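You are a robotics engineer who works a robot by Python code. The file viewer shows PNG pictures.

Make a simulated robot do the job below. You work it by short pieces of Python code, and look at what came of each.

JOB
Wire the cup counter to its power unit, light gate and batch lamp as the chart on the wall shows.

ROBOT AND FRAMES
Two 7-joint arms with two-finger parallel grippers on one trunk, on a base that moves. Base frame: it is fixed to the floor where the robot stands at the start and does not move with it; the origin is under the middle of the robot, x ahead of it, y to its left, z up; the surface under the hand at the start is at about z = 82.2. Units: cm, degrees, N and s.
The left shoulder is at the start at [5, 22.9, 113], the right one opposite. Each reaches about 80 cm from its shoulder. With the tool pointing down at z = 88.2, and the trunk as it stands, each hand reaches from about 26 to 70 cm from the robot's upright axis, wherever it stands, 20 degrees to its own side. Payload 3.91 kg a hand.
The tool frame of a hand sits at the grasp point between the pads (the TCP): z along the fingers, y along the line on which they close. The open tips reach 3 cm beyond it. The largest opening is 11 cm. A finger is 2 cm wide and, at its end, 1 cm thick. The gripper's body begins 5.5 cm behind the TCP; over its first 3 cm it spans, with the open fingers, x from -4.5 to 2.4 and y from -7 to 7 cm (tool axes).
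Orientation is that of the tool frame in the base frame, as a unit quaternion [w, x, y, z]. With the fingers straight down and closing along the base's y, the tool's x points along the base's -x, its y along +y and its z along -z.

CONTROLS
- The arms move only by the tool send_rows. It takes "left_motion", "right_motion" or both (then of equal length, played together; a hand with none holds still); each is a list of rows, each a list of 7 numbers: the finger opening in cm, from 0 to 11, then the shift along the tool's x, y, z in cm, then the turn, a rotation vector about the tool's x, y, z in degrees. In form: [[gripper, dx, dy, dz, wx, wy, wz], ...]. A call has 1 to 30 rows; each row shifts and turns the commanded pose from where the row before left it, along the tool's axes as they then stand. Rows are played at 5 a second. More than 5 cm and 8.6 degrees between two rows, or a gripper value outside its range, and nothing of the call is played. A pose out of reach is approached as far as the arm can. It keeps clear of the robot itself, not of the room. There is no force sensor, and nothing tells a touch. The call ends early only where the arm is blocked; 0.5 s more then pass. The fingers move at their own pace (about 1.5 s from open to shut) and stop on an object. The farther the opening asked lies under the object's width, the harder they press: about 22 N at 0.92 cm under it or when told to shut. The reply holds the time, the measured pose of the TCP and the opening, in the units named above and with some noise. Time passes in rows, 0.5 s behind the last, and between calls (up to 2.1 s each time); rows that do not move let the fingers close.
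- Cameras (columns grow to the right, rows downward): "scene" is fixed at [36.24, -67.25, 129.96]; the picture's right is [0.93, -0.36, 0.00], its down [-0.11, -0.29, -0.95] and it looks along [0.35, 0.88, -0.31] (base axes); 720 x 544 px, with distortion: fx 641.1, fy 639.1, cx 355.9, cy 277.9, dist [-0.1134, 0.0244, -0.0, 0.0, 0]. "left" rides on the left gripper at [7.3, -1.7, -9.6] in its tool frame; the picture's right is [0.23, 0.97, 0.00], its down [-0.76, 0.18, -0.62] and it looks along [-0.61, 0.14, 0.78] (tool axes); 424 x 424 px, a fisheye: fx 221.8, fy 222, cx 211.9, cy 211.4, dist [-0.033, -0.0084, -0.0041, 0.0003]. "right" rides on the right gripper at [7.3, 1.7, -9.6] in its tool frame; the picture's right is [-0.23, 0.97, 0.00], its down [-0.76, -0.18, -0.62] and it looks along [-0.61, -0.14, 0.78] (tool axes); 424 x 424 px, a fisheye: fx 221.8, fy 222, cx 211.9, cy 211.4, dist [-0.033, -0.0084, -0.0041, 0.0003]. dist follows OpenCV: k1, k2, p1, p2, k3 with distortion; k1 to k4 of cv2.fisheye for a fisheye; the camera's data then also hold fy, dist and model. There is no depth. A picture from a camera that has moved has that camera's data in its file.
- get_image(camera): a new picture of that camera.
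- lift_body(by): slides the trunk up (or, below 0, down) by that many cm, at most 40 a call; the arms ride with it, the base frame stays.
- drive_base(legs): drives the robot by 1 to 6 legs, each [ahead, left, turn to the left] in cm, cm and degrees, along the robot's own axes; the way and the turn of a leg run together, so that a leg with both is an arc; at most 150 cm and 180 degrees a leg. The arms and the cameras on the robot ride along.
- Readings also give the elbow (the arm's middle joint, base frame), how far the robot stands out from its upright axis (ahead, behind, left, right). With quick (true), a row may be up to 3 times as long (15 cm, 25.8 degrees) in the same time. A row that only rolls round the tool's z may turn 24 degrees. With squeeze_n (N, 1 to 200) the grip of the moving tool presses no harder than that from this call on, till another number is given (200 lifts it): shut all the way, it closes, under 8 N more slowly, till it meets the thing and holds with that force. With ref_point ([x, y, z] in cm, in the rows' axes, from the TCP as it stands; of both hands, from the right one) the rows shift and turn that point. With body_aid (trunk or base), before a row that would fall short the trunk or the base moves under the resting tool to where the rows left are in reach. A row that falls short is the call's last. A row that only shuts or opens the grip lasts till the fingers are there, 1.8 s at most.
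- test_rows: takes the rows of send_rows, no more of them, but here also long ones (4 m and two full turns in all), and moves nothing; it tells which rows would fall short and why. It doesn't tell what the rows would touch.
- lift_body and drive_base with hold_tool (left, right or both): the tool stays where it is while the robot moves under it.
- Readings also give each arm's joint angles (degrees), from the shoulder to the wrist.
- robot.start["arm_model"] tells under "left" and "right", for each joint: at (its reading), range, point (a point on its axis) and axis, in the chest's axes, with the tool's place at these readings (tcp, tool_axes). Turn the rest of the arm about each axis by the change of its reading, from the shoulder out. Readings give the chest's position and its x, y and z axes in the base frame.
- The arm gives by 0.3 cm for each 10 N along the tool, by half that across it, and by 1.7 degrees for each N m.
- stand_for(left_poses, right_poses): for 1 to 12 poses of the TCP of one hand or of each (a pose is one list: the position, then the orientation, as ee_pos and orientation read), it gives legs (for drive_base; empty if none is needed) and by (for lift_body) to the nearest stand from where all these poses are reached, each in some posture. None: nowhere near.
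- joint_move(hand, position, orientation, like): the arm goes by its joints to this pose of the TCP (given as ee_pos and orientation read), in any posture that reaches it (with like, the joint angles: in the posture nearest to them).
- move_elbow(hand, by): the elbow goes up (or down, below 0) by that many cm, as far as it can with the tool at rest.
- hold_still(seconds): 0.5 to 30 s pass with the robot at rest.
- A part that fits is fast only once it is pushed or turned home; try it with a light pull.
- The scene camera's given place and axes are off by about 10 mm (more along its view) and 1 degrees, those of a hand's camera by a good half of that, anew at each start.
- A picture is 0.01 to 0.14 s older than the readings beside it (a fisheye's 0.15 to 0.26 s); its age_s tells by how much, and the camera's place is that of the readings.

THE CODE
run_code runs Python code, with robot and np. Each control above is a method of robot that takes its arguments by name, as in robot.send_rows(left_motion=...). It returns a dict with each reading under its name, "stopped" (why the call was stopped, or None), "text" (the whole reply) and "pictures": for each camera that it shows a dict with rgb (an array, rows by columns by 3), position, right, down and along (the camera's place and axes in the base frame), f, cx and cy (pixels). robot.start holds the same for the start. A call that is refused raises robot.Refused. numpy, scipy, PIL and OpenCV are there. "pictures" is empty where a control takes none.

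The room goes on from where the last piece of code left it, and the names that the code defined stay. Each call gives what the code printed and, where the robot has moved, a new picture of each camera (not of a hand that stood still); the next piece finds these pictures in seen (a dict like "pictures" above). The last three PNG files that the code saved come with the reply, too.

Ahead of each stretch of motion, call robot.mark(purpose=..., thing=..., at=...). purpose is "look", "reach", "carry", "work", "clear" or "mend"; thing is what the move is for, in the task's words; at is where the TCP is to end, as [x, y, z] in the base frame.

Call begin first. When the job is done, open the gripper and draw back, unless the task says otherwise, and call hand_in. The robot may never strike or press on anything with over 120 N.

Request:
begin()

```text
The code runs in /workdir/runs/start0.
t: 0.0
left_ee_pos: [33.66, 29.34, 119.26]
left_orientation: [0.0, -0.001, 1.0, 0.0]
left_grip_width: 11.0
left_joint angles: [-7.6, 129.1, 36.1, 108.9, 135.1, -97.2, 37.5]
left_elbow: [9.4, 46.41, 133.04]
right_ee_pos: [41.71, 0.43, 117.57]
right_orientation: [0.0, 0.0, 1.0, 0.0]
right_grip_width: 11.0
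right_joint angles: [108.1, 8.1, -69.4, 79.5, -75.0, 115.2, -101.9]
right_elbow: [34.25, -25.51, 123.3]
trunk travel left (down, up): [-35.0, 15.3]
robot x, y, heading: [-0.04, -0.36, -0.0]
stands out: [46.1, 29.5, 53.7, 32.1]
chest position: [-0.04, 0.03, 113.07]
chest axes: [[1.0, 0.0, 0.0], [0.0, 1.0, 0.0], [0.0, 0.0, 1.0]]
at 0 s; pictures: scene, right, left
```

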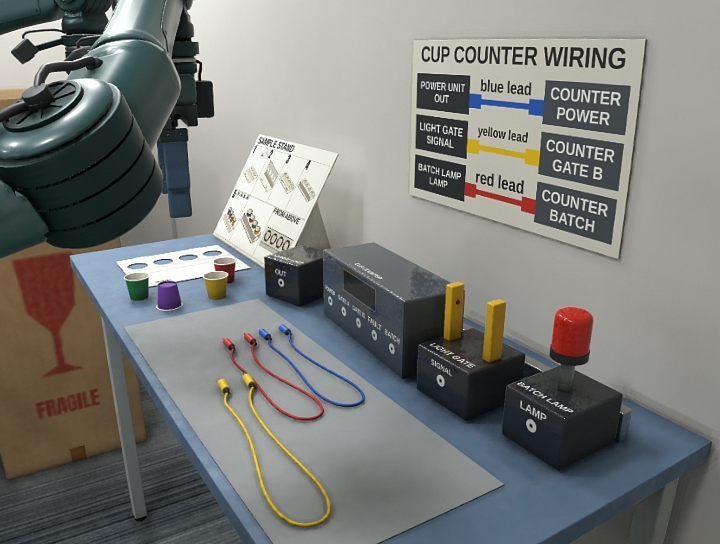

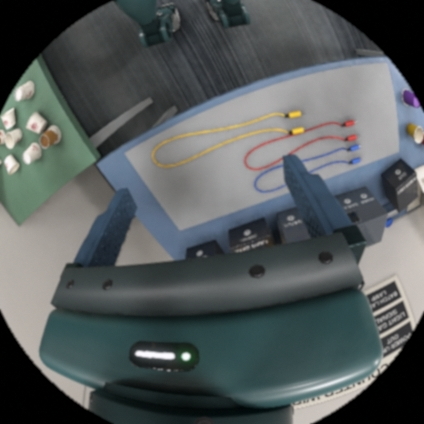

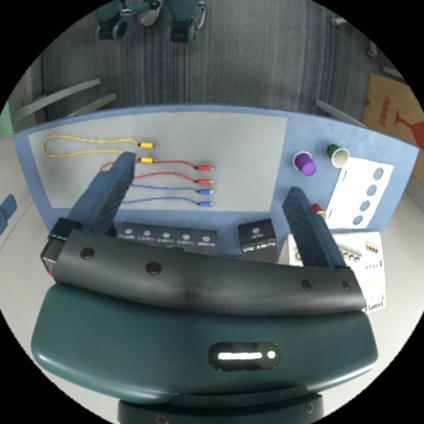

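```python
import numpy as np, cv2
from PIL import Image
print(robot.start.keys())
for k,v in robot.start.items():
    if k not in('pictures',): print(k,v)
P0=robot.start['pictures']
for c,p in P0.items():
    print(c,{k:(v if k!='rgb' else v.shape) for k,v in p.items()})
def crop(p,box,s,name):
    im=p['rgb'] if isinstance(p,dict) else p
    x0,y0,x1,y1=box
    Image.fromarray(np.asarray(im,dtype=np.uint8)[y0:y1,x0:x1]).resize((int((x1-x0)*s),int((y1-y0)*s)),Image.BICUBIC).save(name)
crop(P0['scene'],(200,230,440,430),5,'a.png')
crop(P0['scene'],(400,260,660,490),4.5,'b.png')
crop(P0['left'],(20,110,300,280),4,'c.png')
```

```text
dict_keys(['stopped', 'text', 't', 'left_ee_pos', 'left_orientation', 'left_grip_width', 'left_joint angles', 'left_elbow', 'right_ee_pos', 'right_orientation', 'right_grip_width', 'right_joint angles', 'right_elbow', 'trunk travel left (down, up)', 'robot x, y, heading', 'stands out', 'chest position', 'chest axes', 'pictures', 'arm_model'])
stopped None
text t: 0.0
left_ee_pos: [33.66, 29.34, 119.26]
left_orientation: [0.0, -0.001, 1.0, 0.0]
left_grip_width: 11.0
left_joint angles: [-7.6, 129.1, 36.1, 108.9, 135.1, -97.2, 37.5]
left_elbow: [9.4, 46.41, 133.04]
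right_ee_pos: [41.71, 0.43, 117.57]
right_orientation: [0.0, 0.0, 1.0, 0.0]
right_grip_width: 11.0
right_joint angles: [108.1, 8.1, -69.4, 79.5, -75.0, 115.2, -101.9]
right_elbow: [34.25, -25.51, 123.3]
trunk travel left (down, up): [-35.0, 15.3]
robot x, y, heading: [-0.04, -0.36, -0.0]
stands out: [46.1, 29.5, 53.7, 32.1]
chest position: [-0.04, 0.03, 113.07]
chest axes: [[1.0, 0.0, 0.0], [0.0, 1.0, 0.0], [0.0, 0.0, 1.0]]
t 0.0
left_ee_pos [33.66, 29.34, 119.26]
left_orientation [0.0, -0.001, 1.0, 0.0]
left_grip_width 11.0
left_joint angles [-7.6, 129.1, 36.1, 108.9, 135.1, -97.2, 37.5]
left_elbow [9.4, 46.41, 133.04]
right_ee_pos [41.71, 0.43, 117.57]
right_orientation [0.0, 0.0, 1.0, 0.0]
right_grip_width 11.0
right_joint angles [108.1, 8.1, -69.4, 79.5, -75.0, 115.2, -101.9]
right_elbow [34.25, -25.51, 123.3]
trunk travel left (down, up) [-35.0, 15.3]
robot x, y, heading [-0.04, -0.36, -0.0]
stands out [46.1, 29.5, 53.7, 32.1]
chest position [-0.04, 0.03, 113.07]
chest axes [[1.0, 0.0, 0.0], [0.0, 1.0, 0.0], [0.0, 0.0, 1.0]]
arm_model {'left': {'at': [-7.62, 129.08, 36.15, 108.9, 135.14, -97.19, 37.51], 'range': [[-66.0, 170.0], [-23.0, 147.0], [-147.0, 147.0], [2.0, 144.0], [-164.0, 164.0], [-115.0, 115.0], [-172.0, 172.0]], 'point': [[5.0, 16.46, 0.0], [5.0, 22.9, 0.0], [5.78, 30.12, 5.81], [9.31, 46.22, 20.06], [17.59, 41.66, 22.68], [33.66, 29.35, 25.24], [33.66, 29.35, 19.74]], 'axis': [[0.0, -1.0, 0.0], [0.9912, 0.0, -0.1327], [-0.0836, -0.7763, -0.6248], [0.5015, 0.509, -0.6996], [-0.7876, 0.6032, -0.1257], [-0.608, -0.7939, -0.0002], [-0.0005, 0.0001, 1.0]], 'slides': [False, False, False, False, False, False, False], 'tcp': [33.67, 29.35, 6.24], 'tool_axes': [[-1.0, -0.0011, -0.0005], [-0.0011, 1.0, -0.0001], [0.0005, -0.0001, -1.0]]}, 'right': {'at': [108.13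, 8.1, -69.4, 79.52, -74.98, 115.16, -101.9], 'range': [[-66.0, 170.0], [-23.0, 147.0], [-147.0, 147.0], [2.0, 144.0], [-164.0, 164.0], [-115.0, 115.0], [-172.0, 172.0]], 'point': [[5.0, -16.46, 0.0], [5.0, -22.9, 0.0], [13.75, -24.21, 2.86], [34.2, -25.41, 10.3], [37.84, -17.53, 14.85], [41.64, 0.54, 23.53], [41.65, 0.54, 18.03]], 'axis': [[0.0, -1.0, 0.0], [0.3112, 0.0, -0.9504], [0.9409, -0.1409, 0.3081], [-0.3384, -0.3484, 0.8741], [0.1867, 0.8856, 0.4252], [-0.9785, 0.2063, -0.0001], [0.0001, 0.0, -1.0]], 'slides': [False, False, False, False, False, False, False], 'tcp': [41.65, 0.54, 4.53], 'tool_axes': [[-1.0, 0.0001, -0.0001], [0.0001, 1.0, 0.0], [0.0001, 0.0, -1.0]]}}
scene {'position': array([ 36.24, -67.25, 129.96]), 'right': array([ 0.9313, -0.3643,  0.    ]), 'down': array([-0.1138, -0.291 , -0.9499]), 'along': array([ 0.346 ,  0.8847, -0.3125]), 'f': 641.1, 'cx': 355.9, 'cy': 277.9, 'fy': 639.1, 'dist': array([-0.1134,  0.0244, -0.    ,  0.    ,  0.    ]), 'model': 'radial', 'age_s': 0.07, 'rgb': (544, 720, 3)}
right {'position': array([ 34.37,   2.29, 127.12]), 'right': array([2.272e-01, 9.738e-01, 5.000e-04]), 'down': array([ 0.7604, -0.1777,  0.6247]), 'along': array([ 0.6084, -0.1415, -0.7809]), 'f': 221.8, 'cx': 211.9, 'cy': 211.4, 'fy': 222.0, 'dist': array([-0.033 , -0.0084, -0.0041,  0.0003]), 'model': 'fisheye', 'age_s': 0.182, 'rgb': (424, 424, 3)}
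left {'position': array([ 26.28,  27.7 , 128.72]), 'right': array([-2.271e-01,  9.739e-01, -7.000e-04]), 'down': array([0.7619, 0.1781, 0.6228]), 'along': array([ 0.6066,  0.1409, -0.7824]), 'f': 221.8, 'cx': 211.9, 'cy': 211.4, 'fy': 222.0, 'dist': array([-0.033 , -0.0084, -0.0041,  0.0003]), 'model': 'fisheye', 'age_s': 0.188, 'rgb': (424, 424, 3)}
at 0 s; pictures: a.png, b.png, c.png
```

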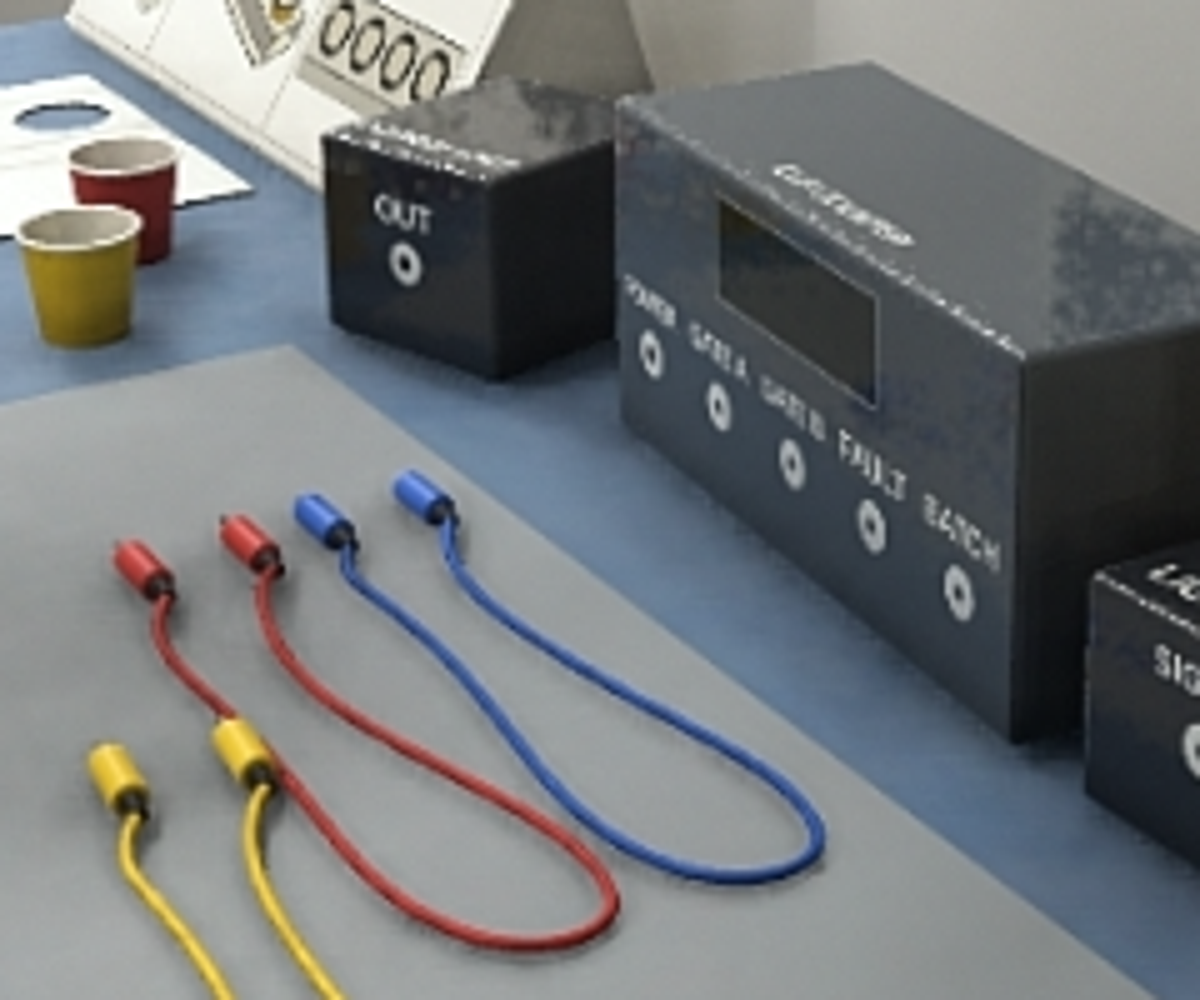

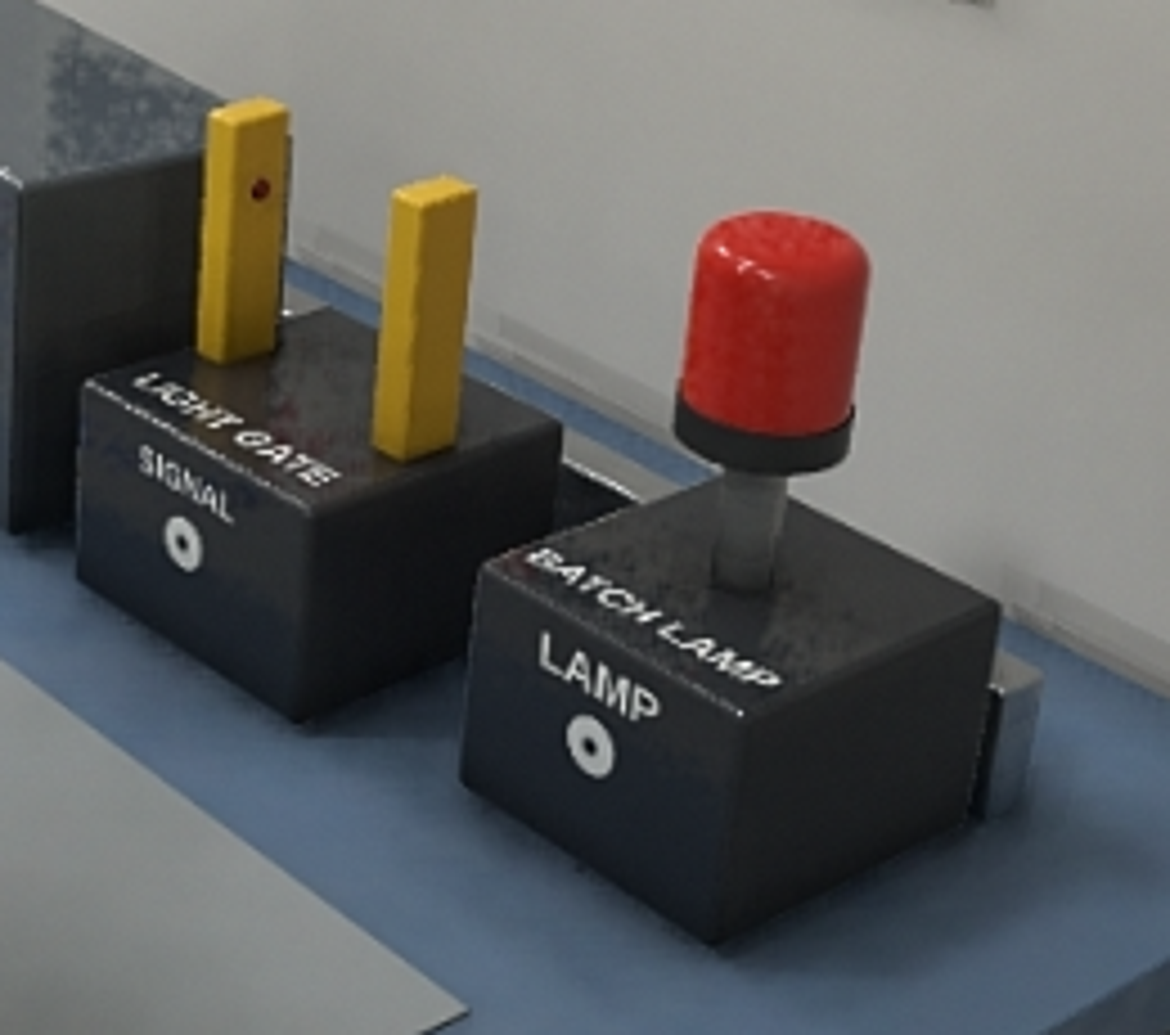

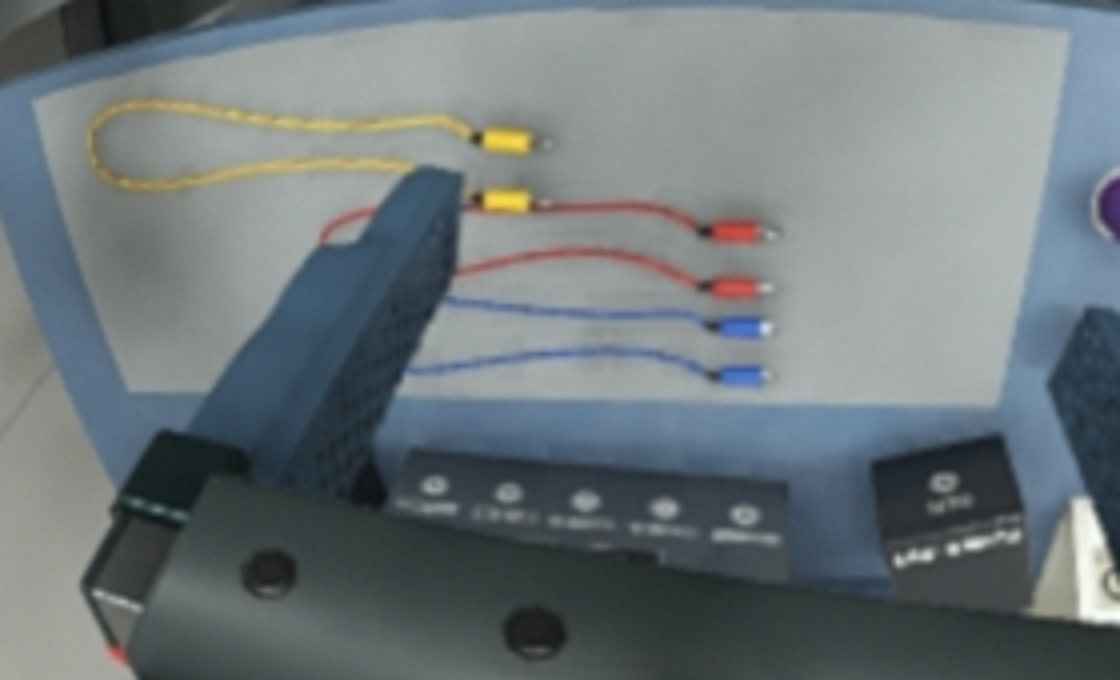

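```python
from scipy.spatial.transform import Rotation as Rot
from scipy.optimize import least_squares
def avgimg(cam,n=6):
    ps=[robot.get_image(camera=cam)['pictures'][cam] for _ in range(n)]
    p=dict(ps[-1]); p['rgb']=np.mean([q['rgb'].astype(float) for q in ps],0).round().astype(np.uint8)
    for k in('position','right','down','along'): p[k]=np.mean([q[k] for q in ps],0)
    return p
def Kof(p): return np.array([[p['f'],0,p['cx']],[0,p['fy'],p['cy']],[0,0,1.]])
def Rof(p):
    M=np.array([p['right'],p['down'],p['along']]).T
    u,s,vt=np.linalg.svd(M); return u@vt
def undist(p,uv):
    uv=np.array(uv,float).reshape(-1,1,2)
    if p['model']=='fisheye': return cv2.fisheye.undistortPoints(uv,Kof(p),np.array(p['dist'],float)).reshape(-1,2)
    return cv2.undistortPointsIter(uv,Kof(p),np.array(p['dist'],float),None,None,(3,50,1e-9)).reshape(-1,2)
def ray(p,uv):
    x=undist(p,uv)[0]; d=Rof(p)@np.array([x[0],x[1],1]); return np.array(p['position']),d/np.linalg.norm(d)
def projc(p,Xc):
    Xc=np.atleast_2d(Xc); d=p['dist']
    if p['model']=='fisheye':
        r=np.hypot(Xc[:,0],Xc[:,1]); th=np.arctan2(r,Xc[:,2])
        td=th*(1+d[0]*th**2+d[1]*th**4+d[2]*th**6+d[3]*th**8); s=td/np.maximum(r,1e-9)
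        x=Xc[:,0]*s;y=Xc[:,1]*s
    else:
        x=Xc[:,0]/Xc[:,2];y=Xc[:,1]/Xc[:,2];r2=x*x+y*y;s=1+d[0]*r2+d[1]*r2*r2; x=x*s;y=y*s
    return np.stack([p['f']*x+p['cx'],p['fy']*y+p['cy']],1)
def proj(p,X): return projc(p,(np.atleast_2d(X)-p['position'])@Rof(p))
def onz(p,uv,z):
    o,d=ray(p,uv); return o+d*(z-o[2])/d[2]
def tri(obs):
    A=np.zeros((3,3));b=np.zeros(3);rs=[ray(p,uv) for p,uv in obs]
    for o,d in rs:
        M=np.eye(3)-np.outer(d,d);A+=M;b+=M@o
    X=np.linalg.solve(A,b)
    return X,[np.linalg.norm(np.cross(X-o,d)) for o,d in rs]
def crop(p,box,s,name,grid=0):
    im=p['rgb'] if isinstance(p,dict) else p
    x0,y0,x1,y1=box
    a=cv2.resize(np.asarray(im,dtype=np.uint8)[y0:y1,x0:x1],None,fx=s,fy=s,interpolation=cv2.INTER_CUBIC)
    if grid:
        for x in range((x0//grid+1)*grid,x1,grid):
            X=int((x-x0+.5)*s); cv2.line(a,(X,0),(X,10),(255,255,0),1); cv2.putText(a,str(x),(X-14,24),0,0.45,(255,255,0),1)
        for y in range((y0//grid+1)*grid,y1,grid):
            Y=int((y-y0+.5)*s); cv2.line(a,(0,Y),(10,Y),(255,255,0),1); cv2.putText(a,str(y),(12,Y+5),0,0.45,(255,255,0),1)
    if name: Image.fromarray(a).save(name)
    return a
S0=avgimg('scene');L0=avgimg('left');R0=avgimg('right')
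crop(S0,(200,260,410,410),6,'a.png',10)
crop(L0,(110,130,290,260),7,'b.png',10)
crop(R0,(180,90,424,270),5,'c.png',10)
```

```text
at 0 s; pictures: a.png, b.png, c.png
```

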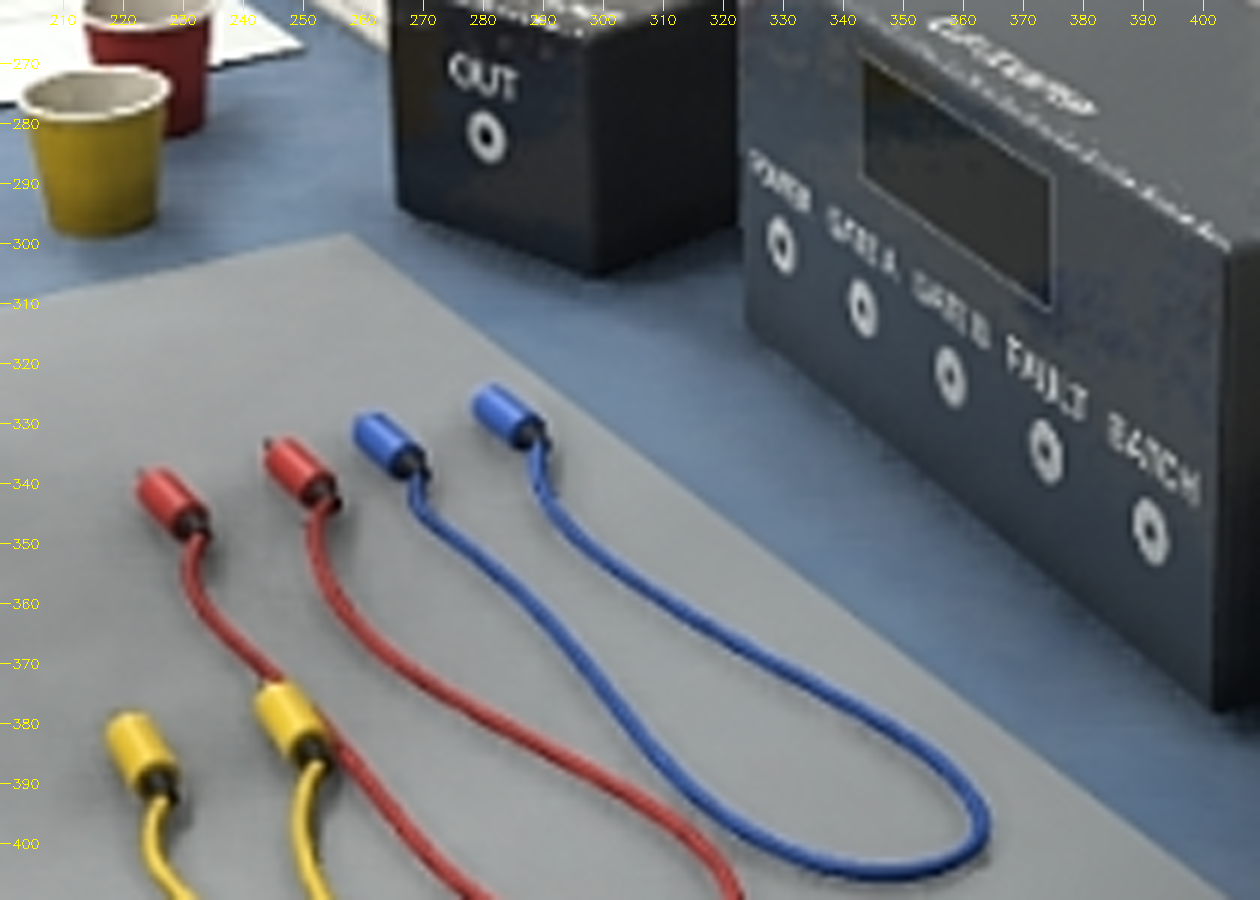

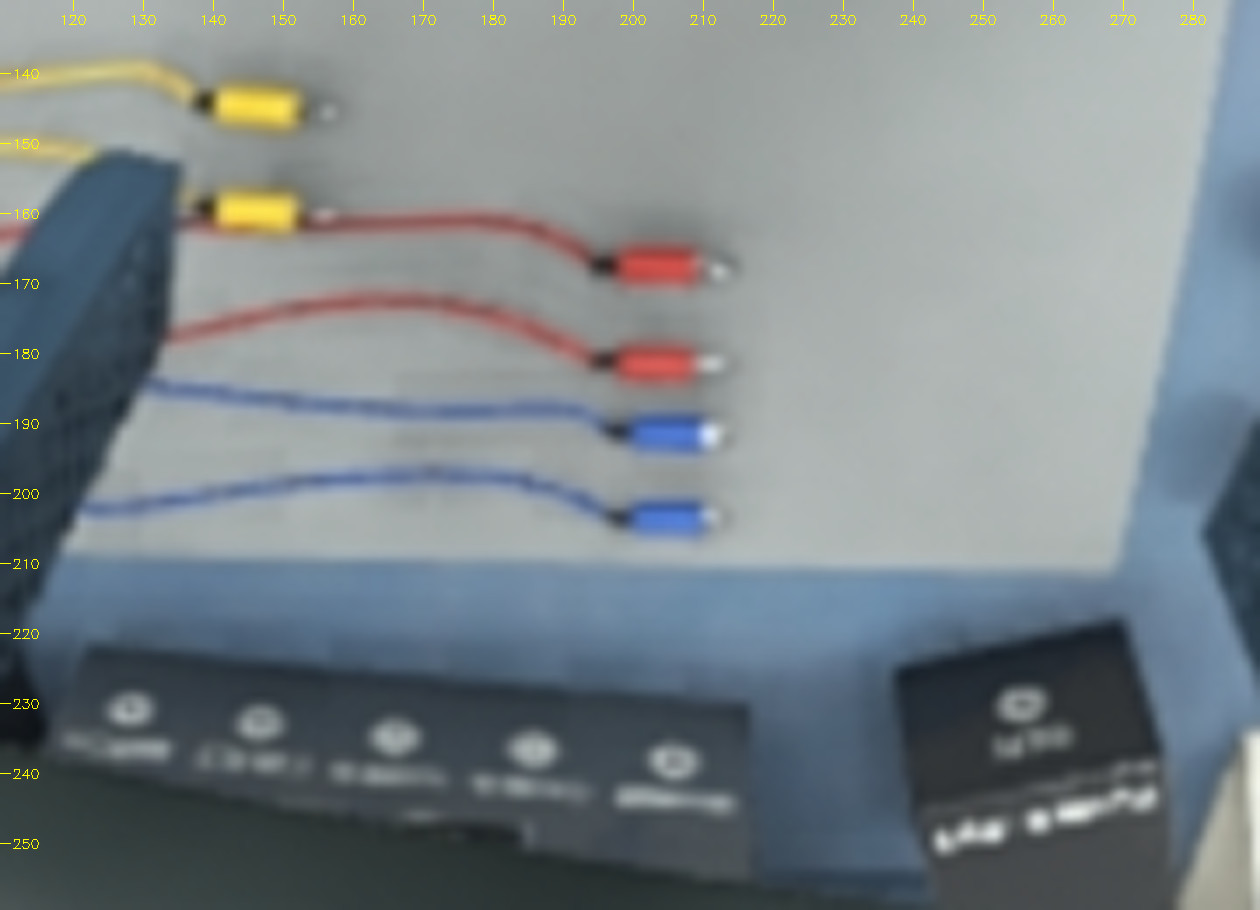

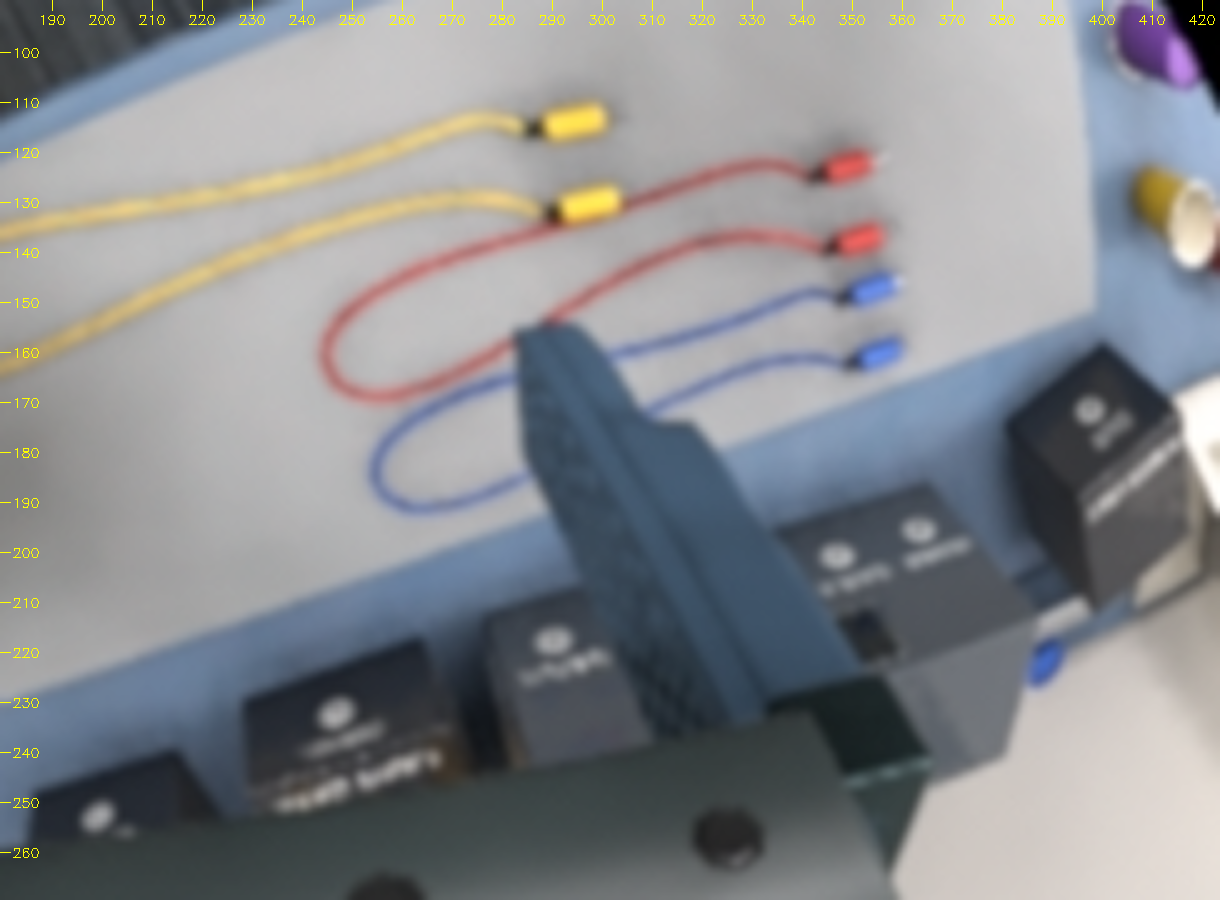

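```python
def cv(box,s): return lambda X,Y:(box[0]+X/s-.5,box[1]+Y/s-.5)
a=cv((200,260),6);b=cv((110,130),7);c=cv((180,90),5)
obs={
'OUT':dict(S=a(487,136),L=b(1021,704),R=c(1090,410)),
'POWER':dict(S=a(781,246),L=b(674,761),R=c(919,529)),
'GA':dict(S=a(863,307),L=b(533,749),R=c(837,556)),
'GB':dict(S=a(951,377),L=b(395,737)),
'FAULT':dict(S=a(1046,451),L=b(260,723)),
'BATCH':dict(S=a(1151,531),L=b(131,710),R=c(553,640)),
'SIGNAL':dict(S=(400+183/4.5-.5,260+543/4.5-.5),R=c(337,713)),
'LAMP':dict(S=(400+590/4.5-.5,260+746/4.5-.5),R=c(98,816)),
'y1':dict(S=a(139,749),L=b(257,107),R=c(575,122)),
'y2':dict(S=a(290,718),L=b(258,212),R=c(589,204)),
'r1':dict(S=a(170,501),L=b(657,266),R=c(848,167)),
'r2':dict(S=a(299,469),L=b(657,364),R=c(858,240)),
'b1':dict(S=a(387,442),L=b(667,434),R=c(871,290)),
'b2':dict(S=a(506,413),L=b(667,519),R=c(880,354)),
'mat1':dict(S=a(348,234),L=b(1118,574),R=c(1097,313)),
}
C={'S':S0,'L':L0,'R':R0}
np.set_printoptions(precision=2,suppress=True,linewidth=150)
for k,o in obs.items():
    X,r=tri([(C[c_],uv) for c_,uv in o.items()]);print(k,X,np.array(r))
crop(S0,(390,260,660,490),4.5,'a.png',10)
crop(S0,(110,300,520,544),3,'b.png',20)
crop(S0,(400,30,660,270),4,'c.png',20)
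```

```text
OUT [63.52 47.45 88.41] [2.81 1.99 0.94]
POWER [69.67 35.56 87.9 ] [2.66 1.88 0.89]
GA [70.35 30.13 87.83] [2.59 1.86 0.85]
GB [71.29 25.07 87.94] [2.1 2.1]
FAULT [71.93 19.64 87.82] [2.03 2.03]
BATCH [72.36 13.9  87.52] [2.29 1.63 0.77]
SIGNAL [74.92  2.15 88.14] [1.32 1.32]
LAMP [ 80.13 -11.82  87.65] [1.2 1.2]
y1 [47.03 17.08 85.19] [1.77 1.48 0.86]
y2 [50.8  17.42 85.07] [1.87 1.51 0.88]
r1 [50.11 30.53 85.41] [2.11 1.62 0.94]
r2 [53.86 31.31 85.3 ] [2.26 1.71 0.96]
b1 [56.6  32.28 85.24] [2.34 1.75 0.94]
b2 [60.29 33.14 85.15] [2.44 1.79 0.87]
mat1 [59.42 50.44 84.8 ] [2.65 2.02 0.82]
at 0 s; pictures: a.png, b.png, c.png
```

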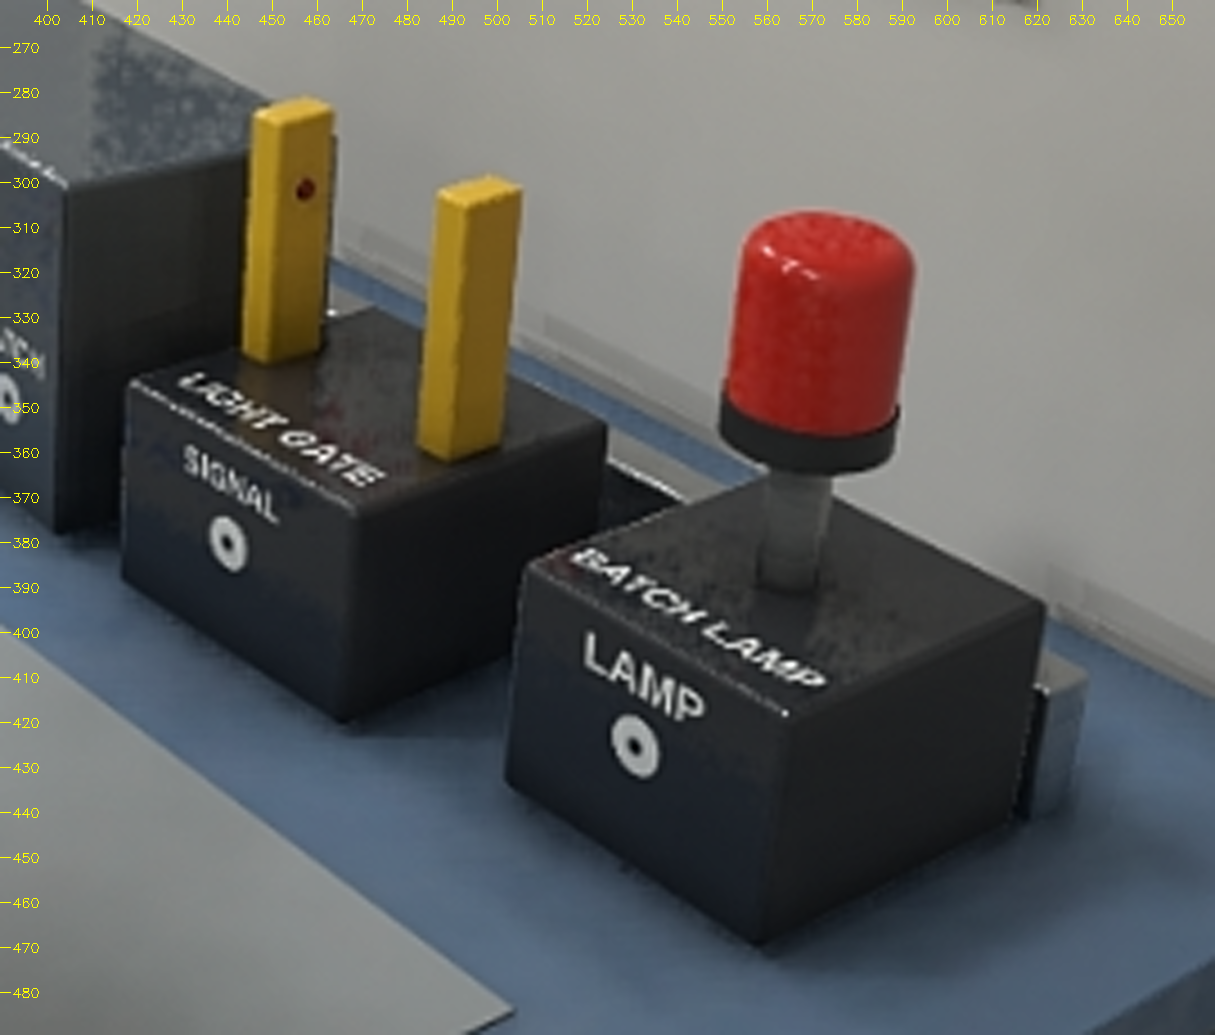

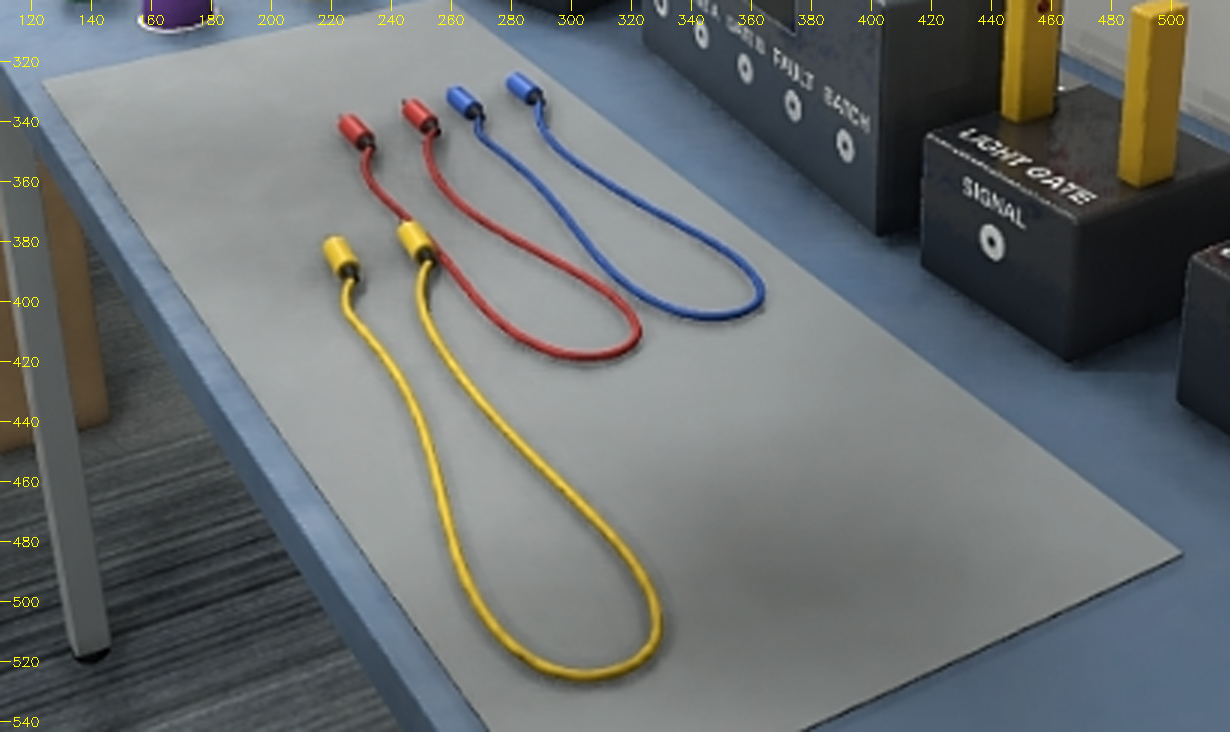

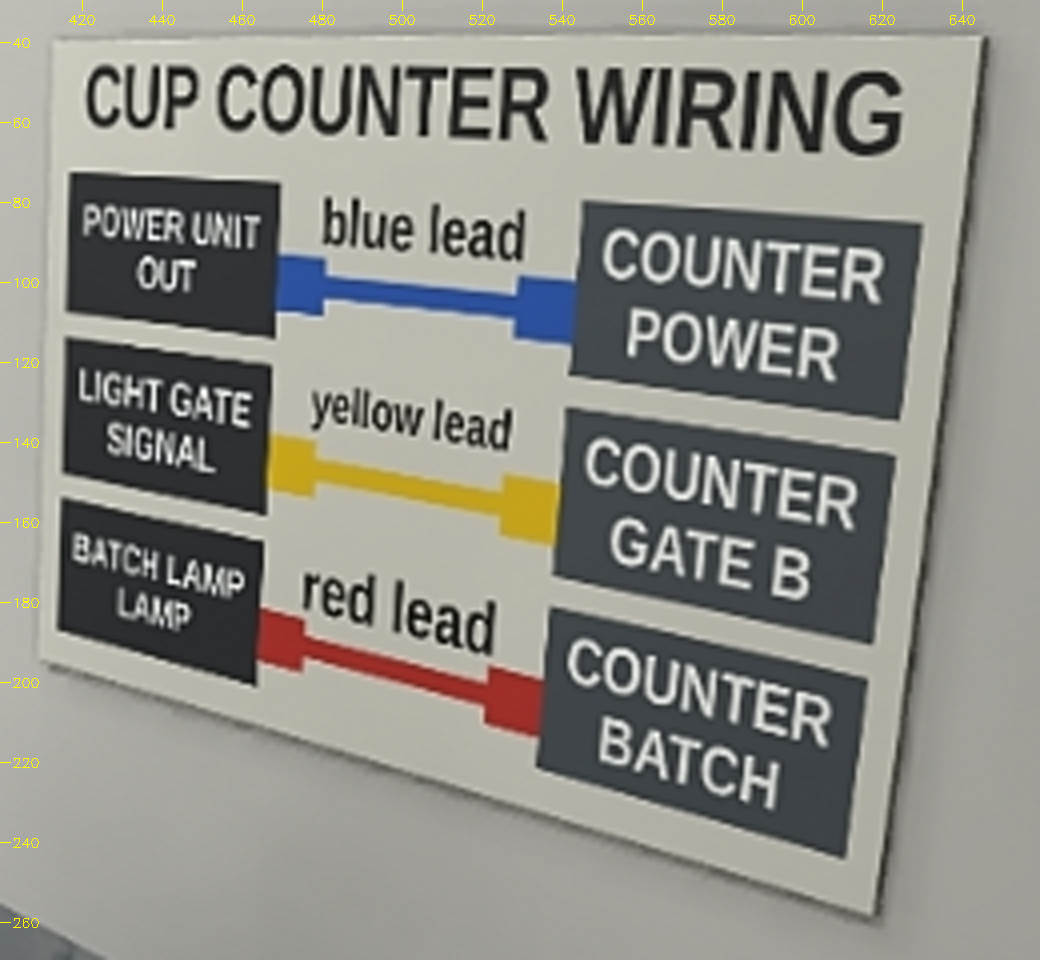

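```python
crop(L0,(0,80,424,300),3,'a.png',20)
crop(R0,(80,30,424,280),3.5,'b.png',20)
crop(S0,(60,120,460,350),3,'c.png',20)
```

```text
at 0 s; pictures: a.png, b.png, c.png
```

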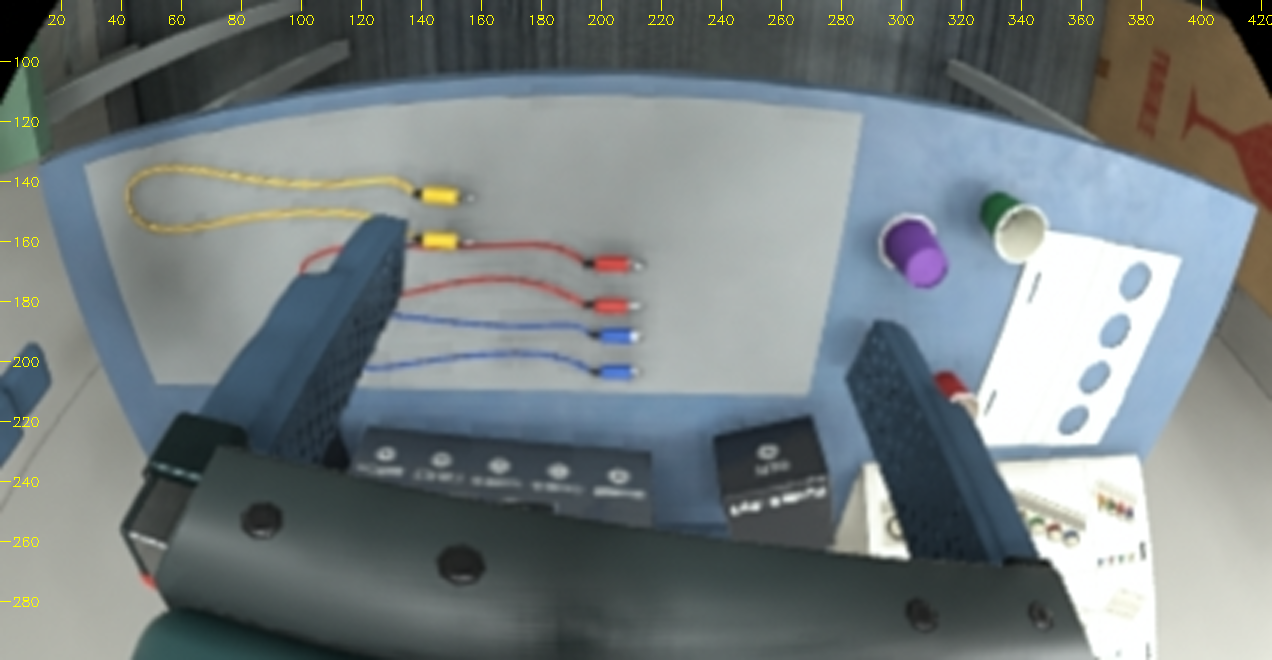

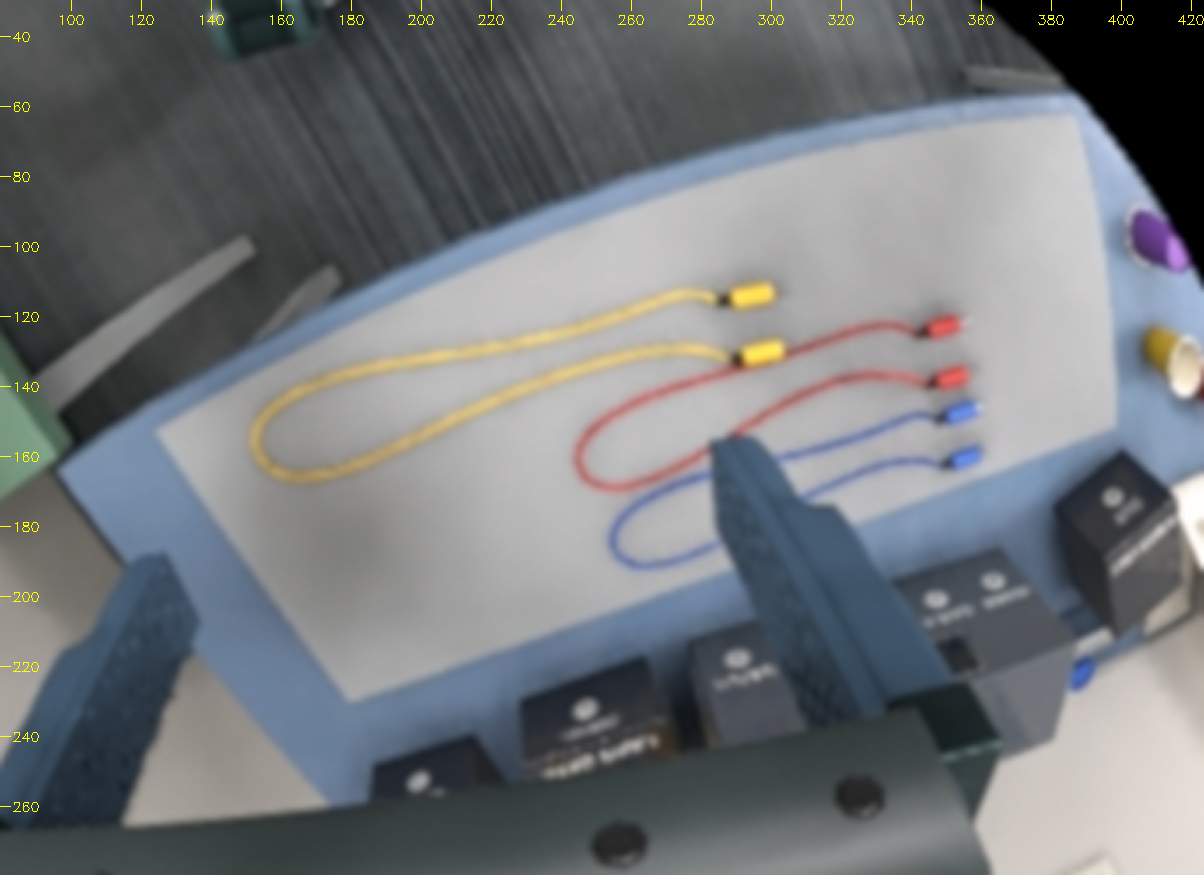

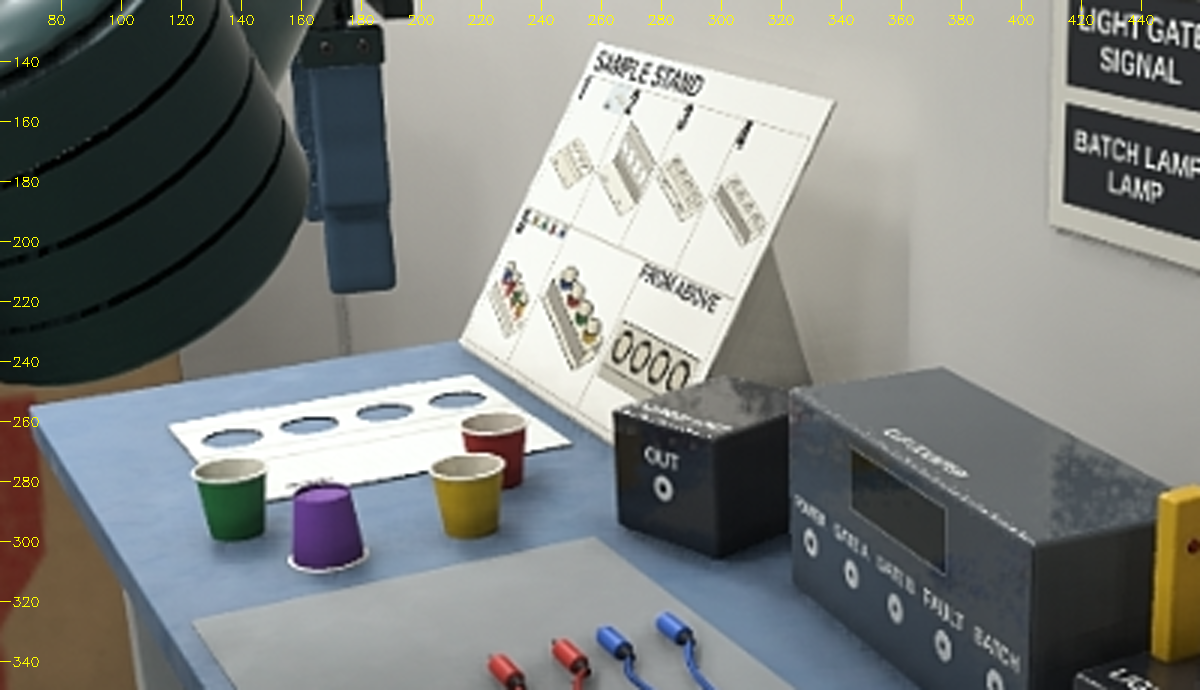

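```python
l3=cv((0,80),3);r3=cv((80,30),3.5);s3=cv((60,120),3);s4=cv((390,260),4.5);s5=cv((110,300),3)
obs.update({
'mat2':dict(S=s3(192,622),L=l3(863,115),R=r3(1076,114)),
'mat3':dict(L=l3(85,165),R=r3(157,430)),
'mat4':dict(S=s4(514,1013),L=l3(156,383),R=r3(349,702)),
'h1':dict(S=s3(232,437),L=l3(1135,281)),
'h2':dict(S=s3(309,424),L=l3(1115,331)),
'h3':dict(S=s3(385,411),L=l3(1095,377)),
'h4':dict(S=s3(458,399),L=l3(1073,420)),
'tc1':dict(S=s3(30,407),L=l3(1257,207)),
'card1':dict(S=s3(168,424),L=l3(1181,259)),
'puL':dict(S=a(397,207),L=b(1124,619),R=c(1104,343)),
'puR':dict(S=a(597,275),L=b(894,668),R=c(1005,421)),
'coL':dict(S=a(745,325),L=b(749,704),R=c(928,482)),
'coR':dict(S=a(1216,712),L=b(86,647),R=c(481,614)),
'lgL':dict(S=s4(122,578),R=c(423,638)),
'lgR':dict(S=s4(345,722),R=c(243,701)),
'blL':dict(S=s4(505,780),R=c(178,751)),
'blR':dict(S=s4(762,946),R=c(32,791)),
})
obs['SIGNAL']['S']=s4(229,543);obs['LAMP']['S']=s4(635,746)
views={'S':(S0,'S'),'L':(L0,'L'),'R':(R0,'R')}
zt={k:'T' for k in['mat1','mat2','mat3','mat4','h1','h2','h3','h4','tc1','card1','puL','puR','coL','coR','lgL','lgR','blL','blR']}
def corr(p,d):
    R=Rof(p); q=dict(p); q['position']=np.array(p['position'])+R@d[:3]
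    R2=R@Rot.from_rotvec(np.radians(d[3:6])).as_matrix(); q['right'],q['down'],q['along']=R2.T; return q
def BA(obs,verbose=True,sig=None):
    names=list(obs)
    X0=[]
    for k in names:
        o=obs[k]
        X0.append(tri([(views[v][0],uv) for v,uv in o.items()])[0] if len(o)>1 else onz(views[list(o)[0]][0],list(o.values())[0],83))
    X0=np.array(X0)
    idx={v:[i for i,k in enumerate(names) if v in obs[k]] for v in views}
    uvs={v:np.array([obs[names[i]][v] for i in idx[v]]) for v in views}
    ci={'S':0,'L':1,'R':2}
    def f(x):
        D=x[:18].reshape(3,6);zT=x[18];X=x[19:].reshape(-1,3);r=[]
        for v,(p,cn) in views.items():
            if len(idx[v]): r.append(((proj(corr(p,D[ci[cn]]),X[idx[v]])-uvs[v])/0.5).ravel())
        r.append(D[0]/[.7,.7,1.2,.7,.7,.7]);r.append(D[1]/[.35,.35,.45,.4,.4,.4]);r.append(D[2]/[.35,.35,.45,.4,.4,.4])
        r.append([(zT-82.2)/.3]);r.append([(X[i,2]-zT)/.12 for i,k in enumerate(names) if k in zt])
        return np.concatenate(r)
    s=least_squares(f,np.r_[np.zeros(18),82.2,X0.ravel()],loss='soft_l1')
    D=s.x[:18].reshape(3,6);X=dict(zip(names,s.x[19:].reshape(-1,3)))
    if verbose:
        print(D,s.x[18],s.cost)
        for k in names: print(k,X[k],{v:np.round(proj(corr(views[v][0],D[ci[views[v][1]]]),X[k])[0]-uv,1).tolist() for v,uv in obs[k].items()})
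    return dict(zip('SLR',D)),X
D,X=BA(obs)
```

```text
[[ 0.15  0.4   0.17 -1.77 -0.78  0.01]
 [-0.55  0.15 -0.21 -0.32  0.15  0.24]
 [ 0.41 -0.15 -0.28  0.24 -0.79 -0.13]] 82.10877298137302 14.946765874551925
OUT [63.86 48.2  85.89] {'S': [-0.1, 0.0], 'L': [0.1, -0.1], 'R': [-0.1, 0.2]}
POWER [69.83 35.67 85.86] {'S': [-0.0, -0.0], 'L': [0.1, -0.1], 'R': [-0.0, 0.2]}
GA [70.47 30.08 85.93] {'S': [-0.1, 0.1], 'L': [0.0, 0.1], 'R': [0.0, 0.1]}
GB [71.13 24.57 85.89] {'S': [0.0, -0.0], 'L': [0.0, -0.0]}
FAULT [71.73 19.04 85.92] {'S': [-0.0, 0.0], 'L': [-0.0, 0.1]}
BATCH [72.37 13.52 85.95] {'S': [-0.1, 0.1], 'L': [-0.0, 0.0], 'R': [0.1, 0.2]}
SIGNAL [74.71  1.88 85.9 ] {'S': [-0.0, 0.1], 'R': [0.0, 0.1]}
LAMP [ 79.7  -12.42  85.93] {'S': [-0.0, 0.0], 'R': [0.0, 0.1]}
y1 [46.92 16.82 82.97] {'S': [0.1, 0.0], 'L': [-0.1, 0.0], 'R': [0.1, -0.2]}
y2 [50.75 17.15 82.92] {'S': [0.1, 0.0], 'L': [-0.2, -0.1], 'R': [0.3, -0.1]}
r1 [50.16 30.82 82.85] {'S': [0.0, -0.0], 'L': [0.0, -0.1], 'R': [-0.0, 0.0]}
r2 [53.97 31.58 82.83] {'S': [-0.0, 0.1], 'L': [-0.1, 0.1], 'R': [0.3, 0.0]}
b1 [56.75 32.53 82.82] {'S': [-0.0, 0.1], 'L': [-0.1, 0.0], 'R': [0.2, 0.0]}
b2 [60.49 33.37 82.78] {'S': [-0.1, 0.0], 'L': [0.1, 0.0], 'R': [-0.1, 0.1]}
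mat1 [59.73 51.47 82.  ] {'S': [-0.0, -0.9], 'L': [-0.2, 0.1], 'R': [-0.2, -0.3]}
mat2 [33.54 46.1  82.04] {'S': [-0.1, -0.3], 'L': [-0.1, -0.1], 'R': [-0.0, 0.2]}
mat3 [ 47.32 -21.85  82.11] {'L': [0.1, -0.0], 'R': [-0.0, 0.0]}
mat4 [ 73.41 -16.82  82.03] {'S': [-0.1, -0.1], 'L': [0.0, 0.2], 'R': [-0.3, 0.1]}
h1 [37.58 81.34 82.15] {'S': [0.0, 0.3], 'L': [0.1, 0.1]}
h2 [43.58 82.49 82.14] {'S': [0.1, 0.2], 'L': [0.1, -0.0]}
h3 [49.64 83.76 82.11] {'S': [-0.1, 0.1], 'L': [-0.0, 0.3]}
h4 [55.68 84.74 82.11] {'S': [-0.1, 0.1], 'L': [-0.0, 0.2]}
tc1 [21.82 96.56 82.08] {'S': [-0.0, -0.3], 'L': [-0.2, -0.1]}
card1 [32.84 86.79 82.13] {'S': [0.0, 0.2], 'L': [0.1, 0.0]}
puL [61.73 52.6  82.11] {'S': [0.2, -0.1], 'L': [0.0, -0.1], 'R': [-0.0, -0.4]}
puR [66.31 44.15 82.14] {'S': [-0.0, 0.1], 'L': [0.3, 0.0], 'R': [-0.4, 0.1]}
coL [69.61 38.72 82.09] {'S': [0.1, -0.2], 'L': [-0.1, -0.1], 'R': [0.1, -0.2]}
coR [72.91 10.43 82.19] {'S': [0.1, 0.1], 'L': [0.2, -0.3], 'R': [0.0, -0.1]}
lgL [73.75  7.14 82.11] {'S': [0.1, -0.2], 'R': [-0.1, -0.5]}
lgR [76.16 -3.23 82.13] {'S': [0.0, 0.0], 'R': [0.0, -0.1]}
blL [78.99 -7.64 82.1 ] {'S': [0.1, -0.2], 'R': [-0.1, -0.7]}
blR [ 80.96 -17.13  82.14] {'S': [-0.1, 0.2], 'R': [0.2, 0.4]}
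at 0 s; pictures: none, as the robot has not moved
```

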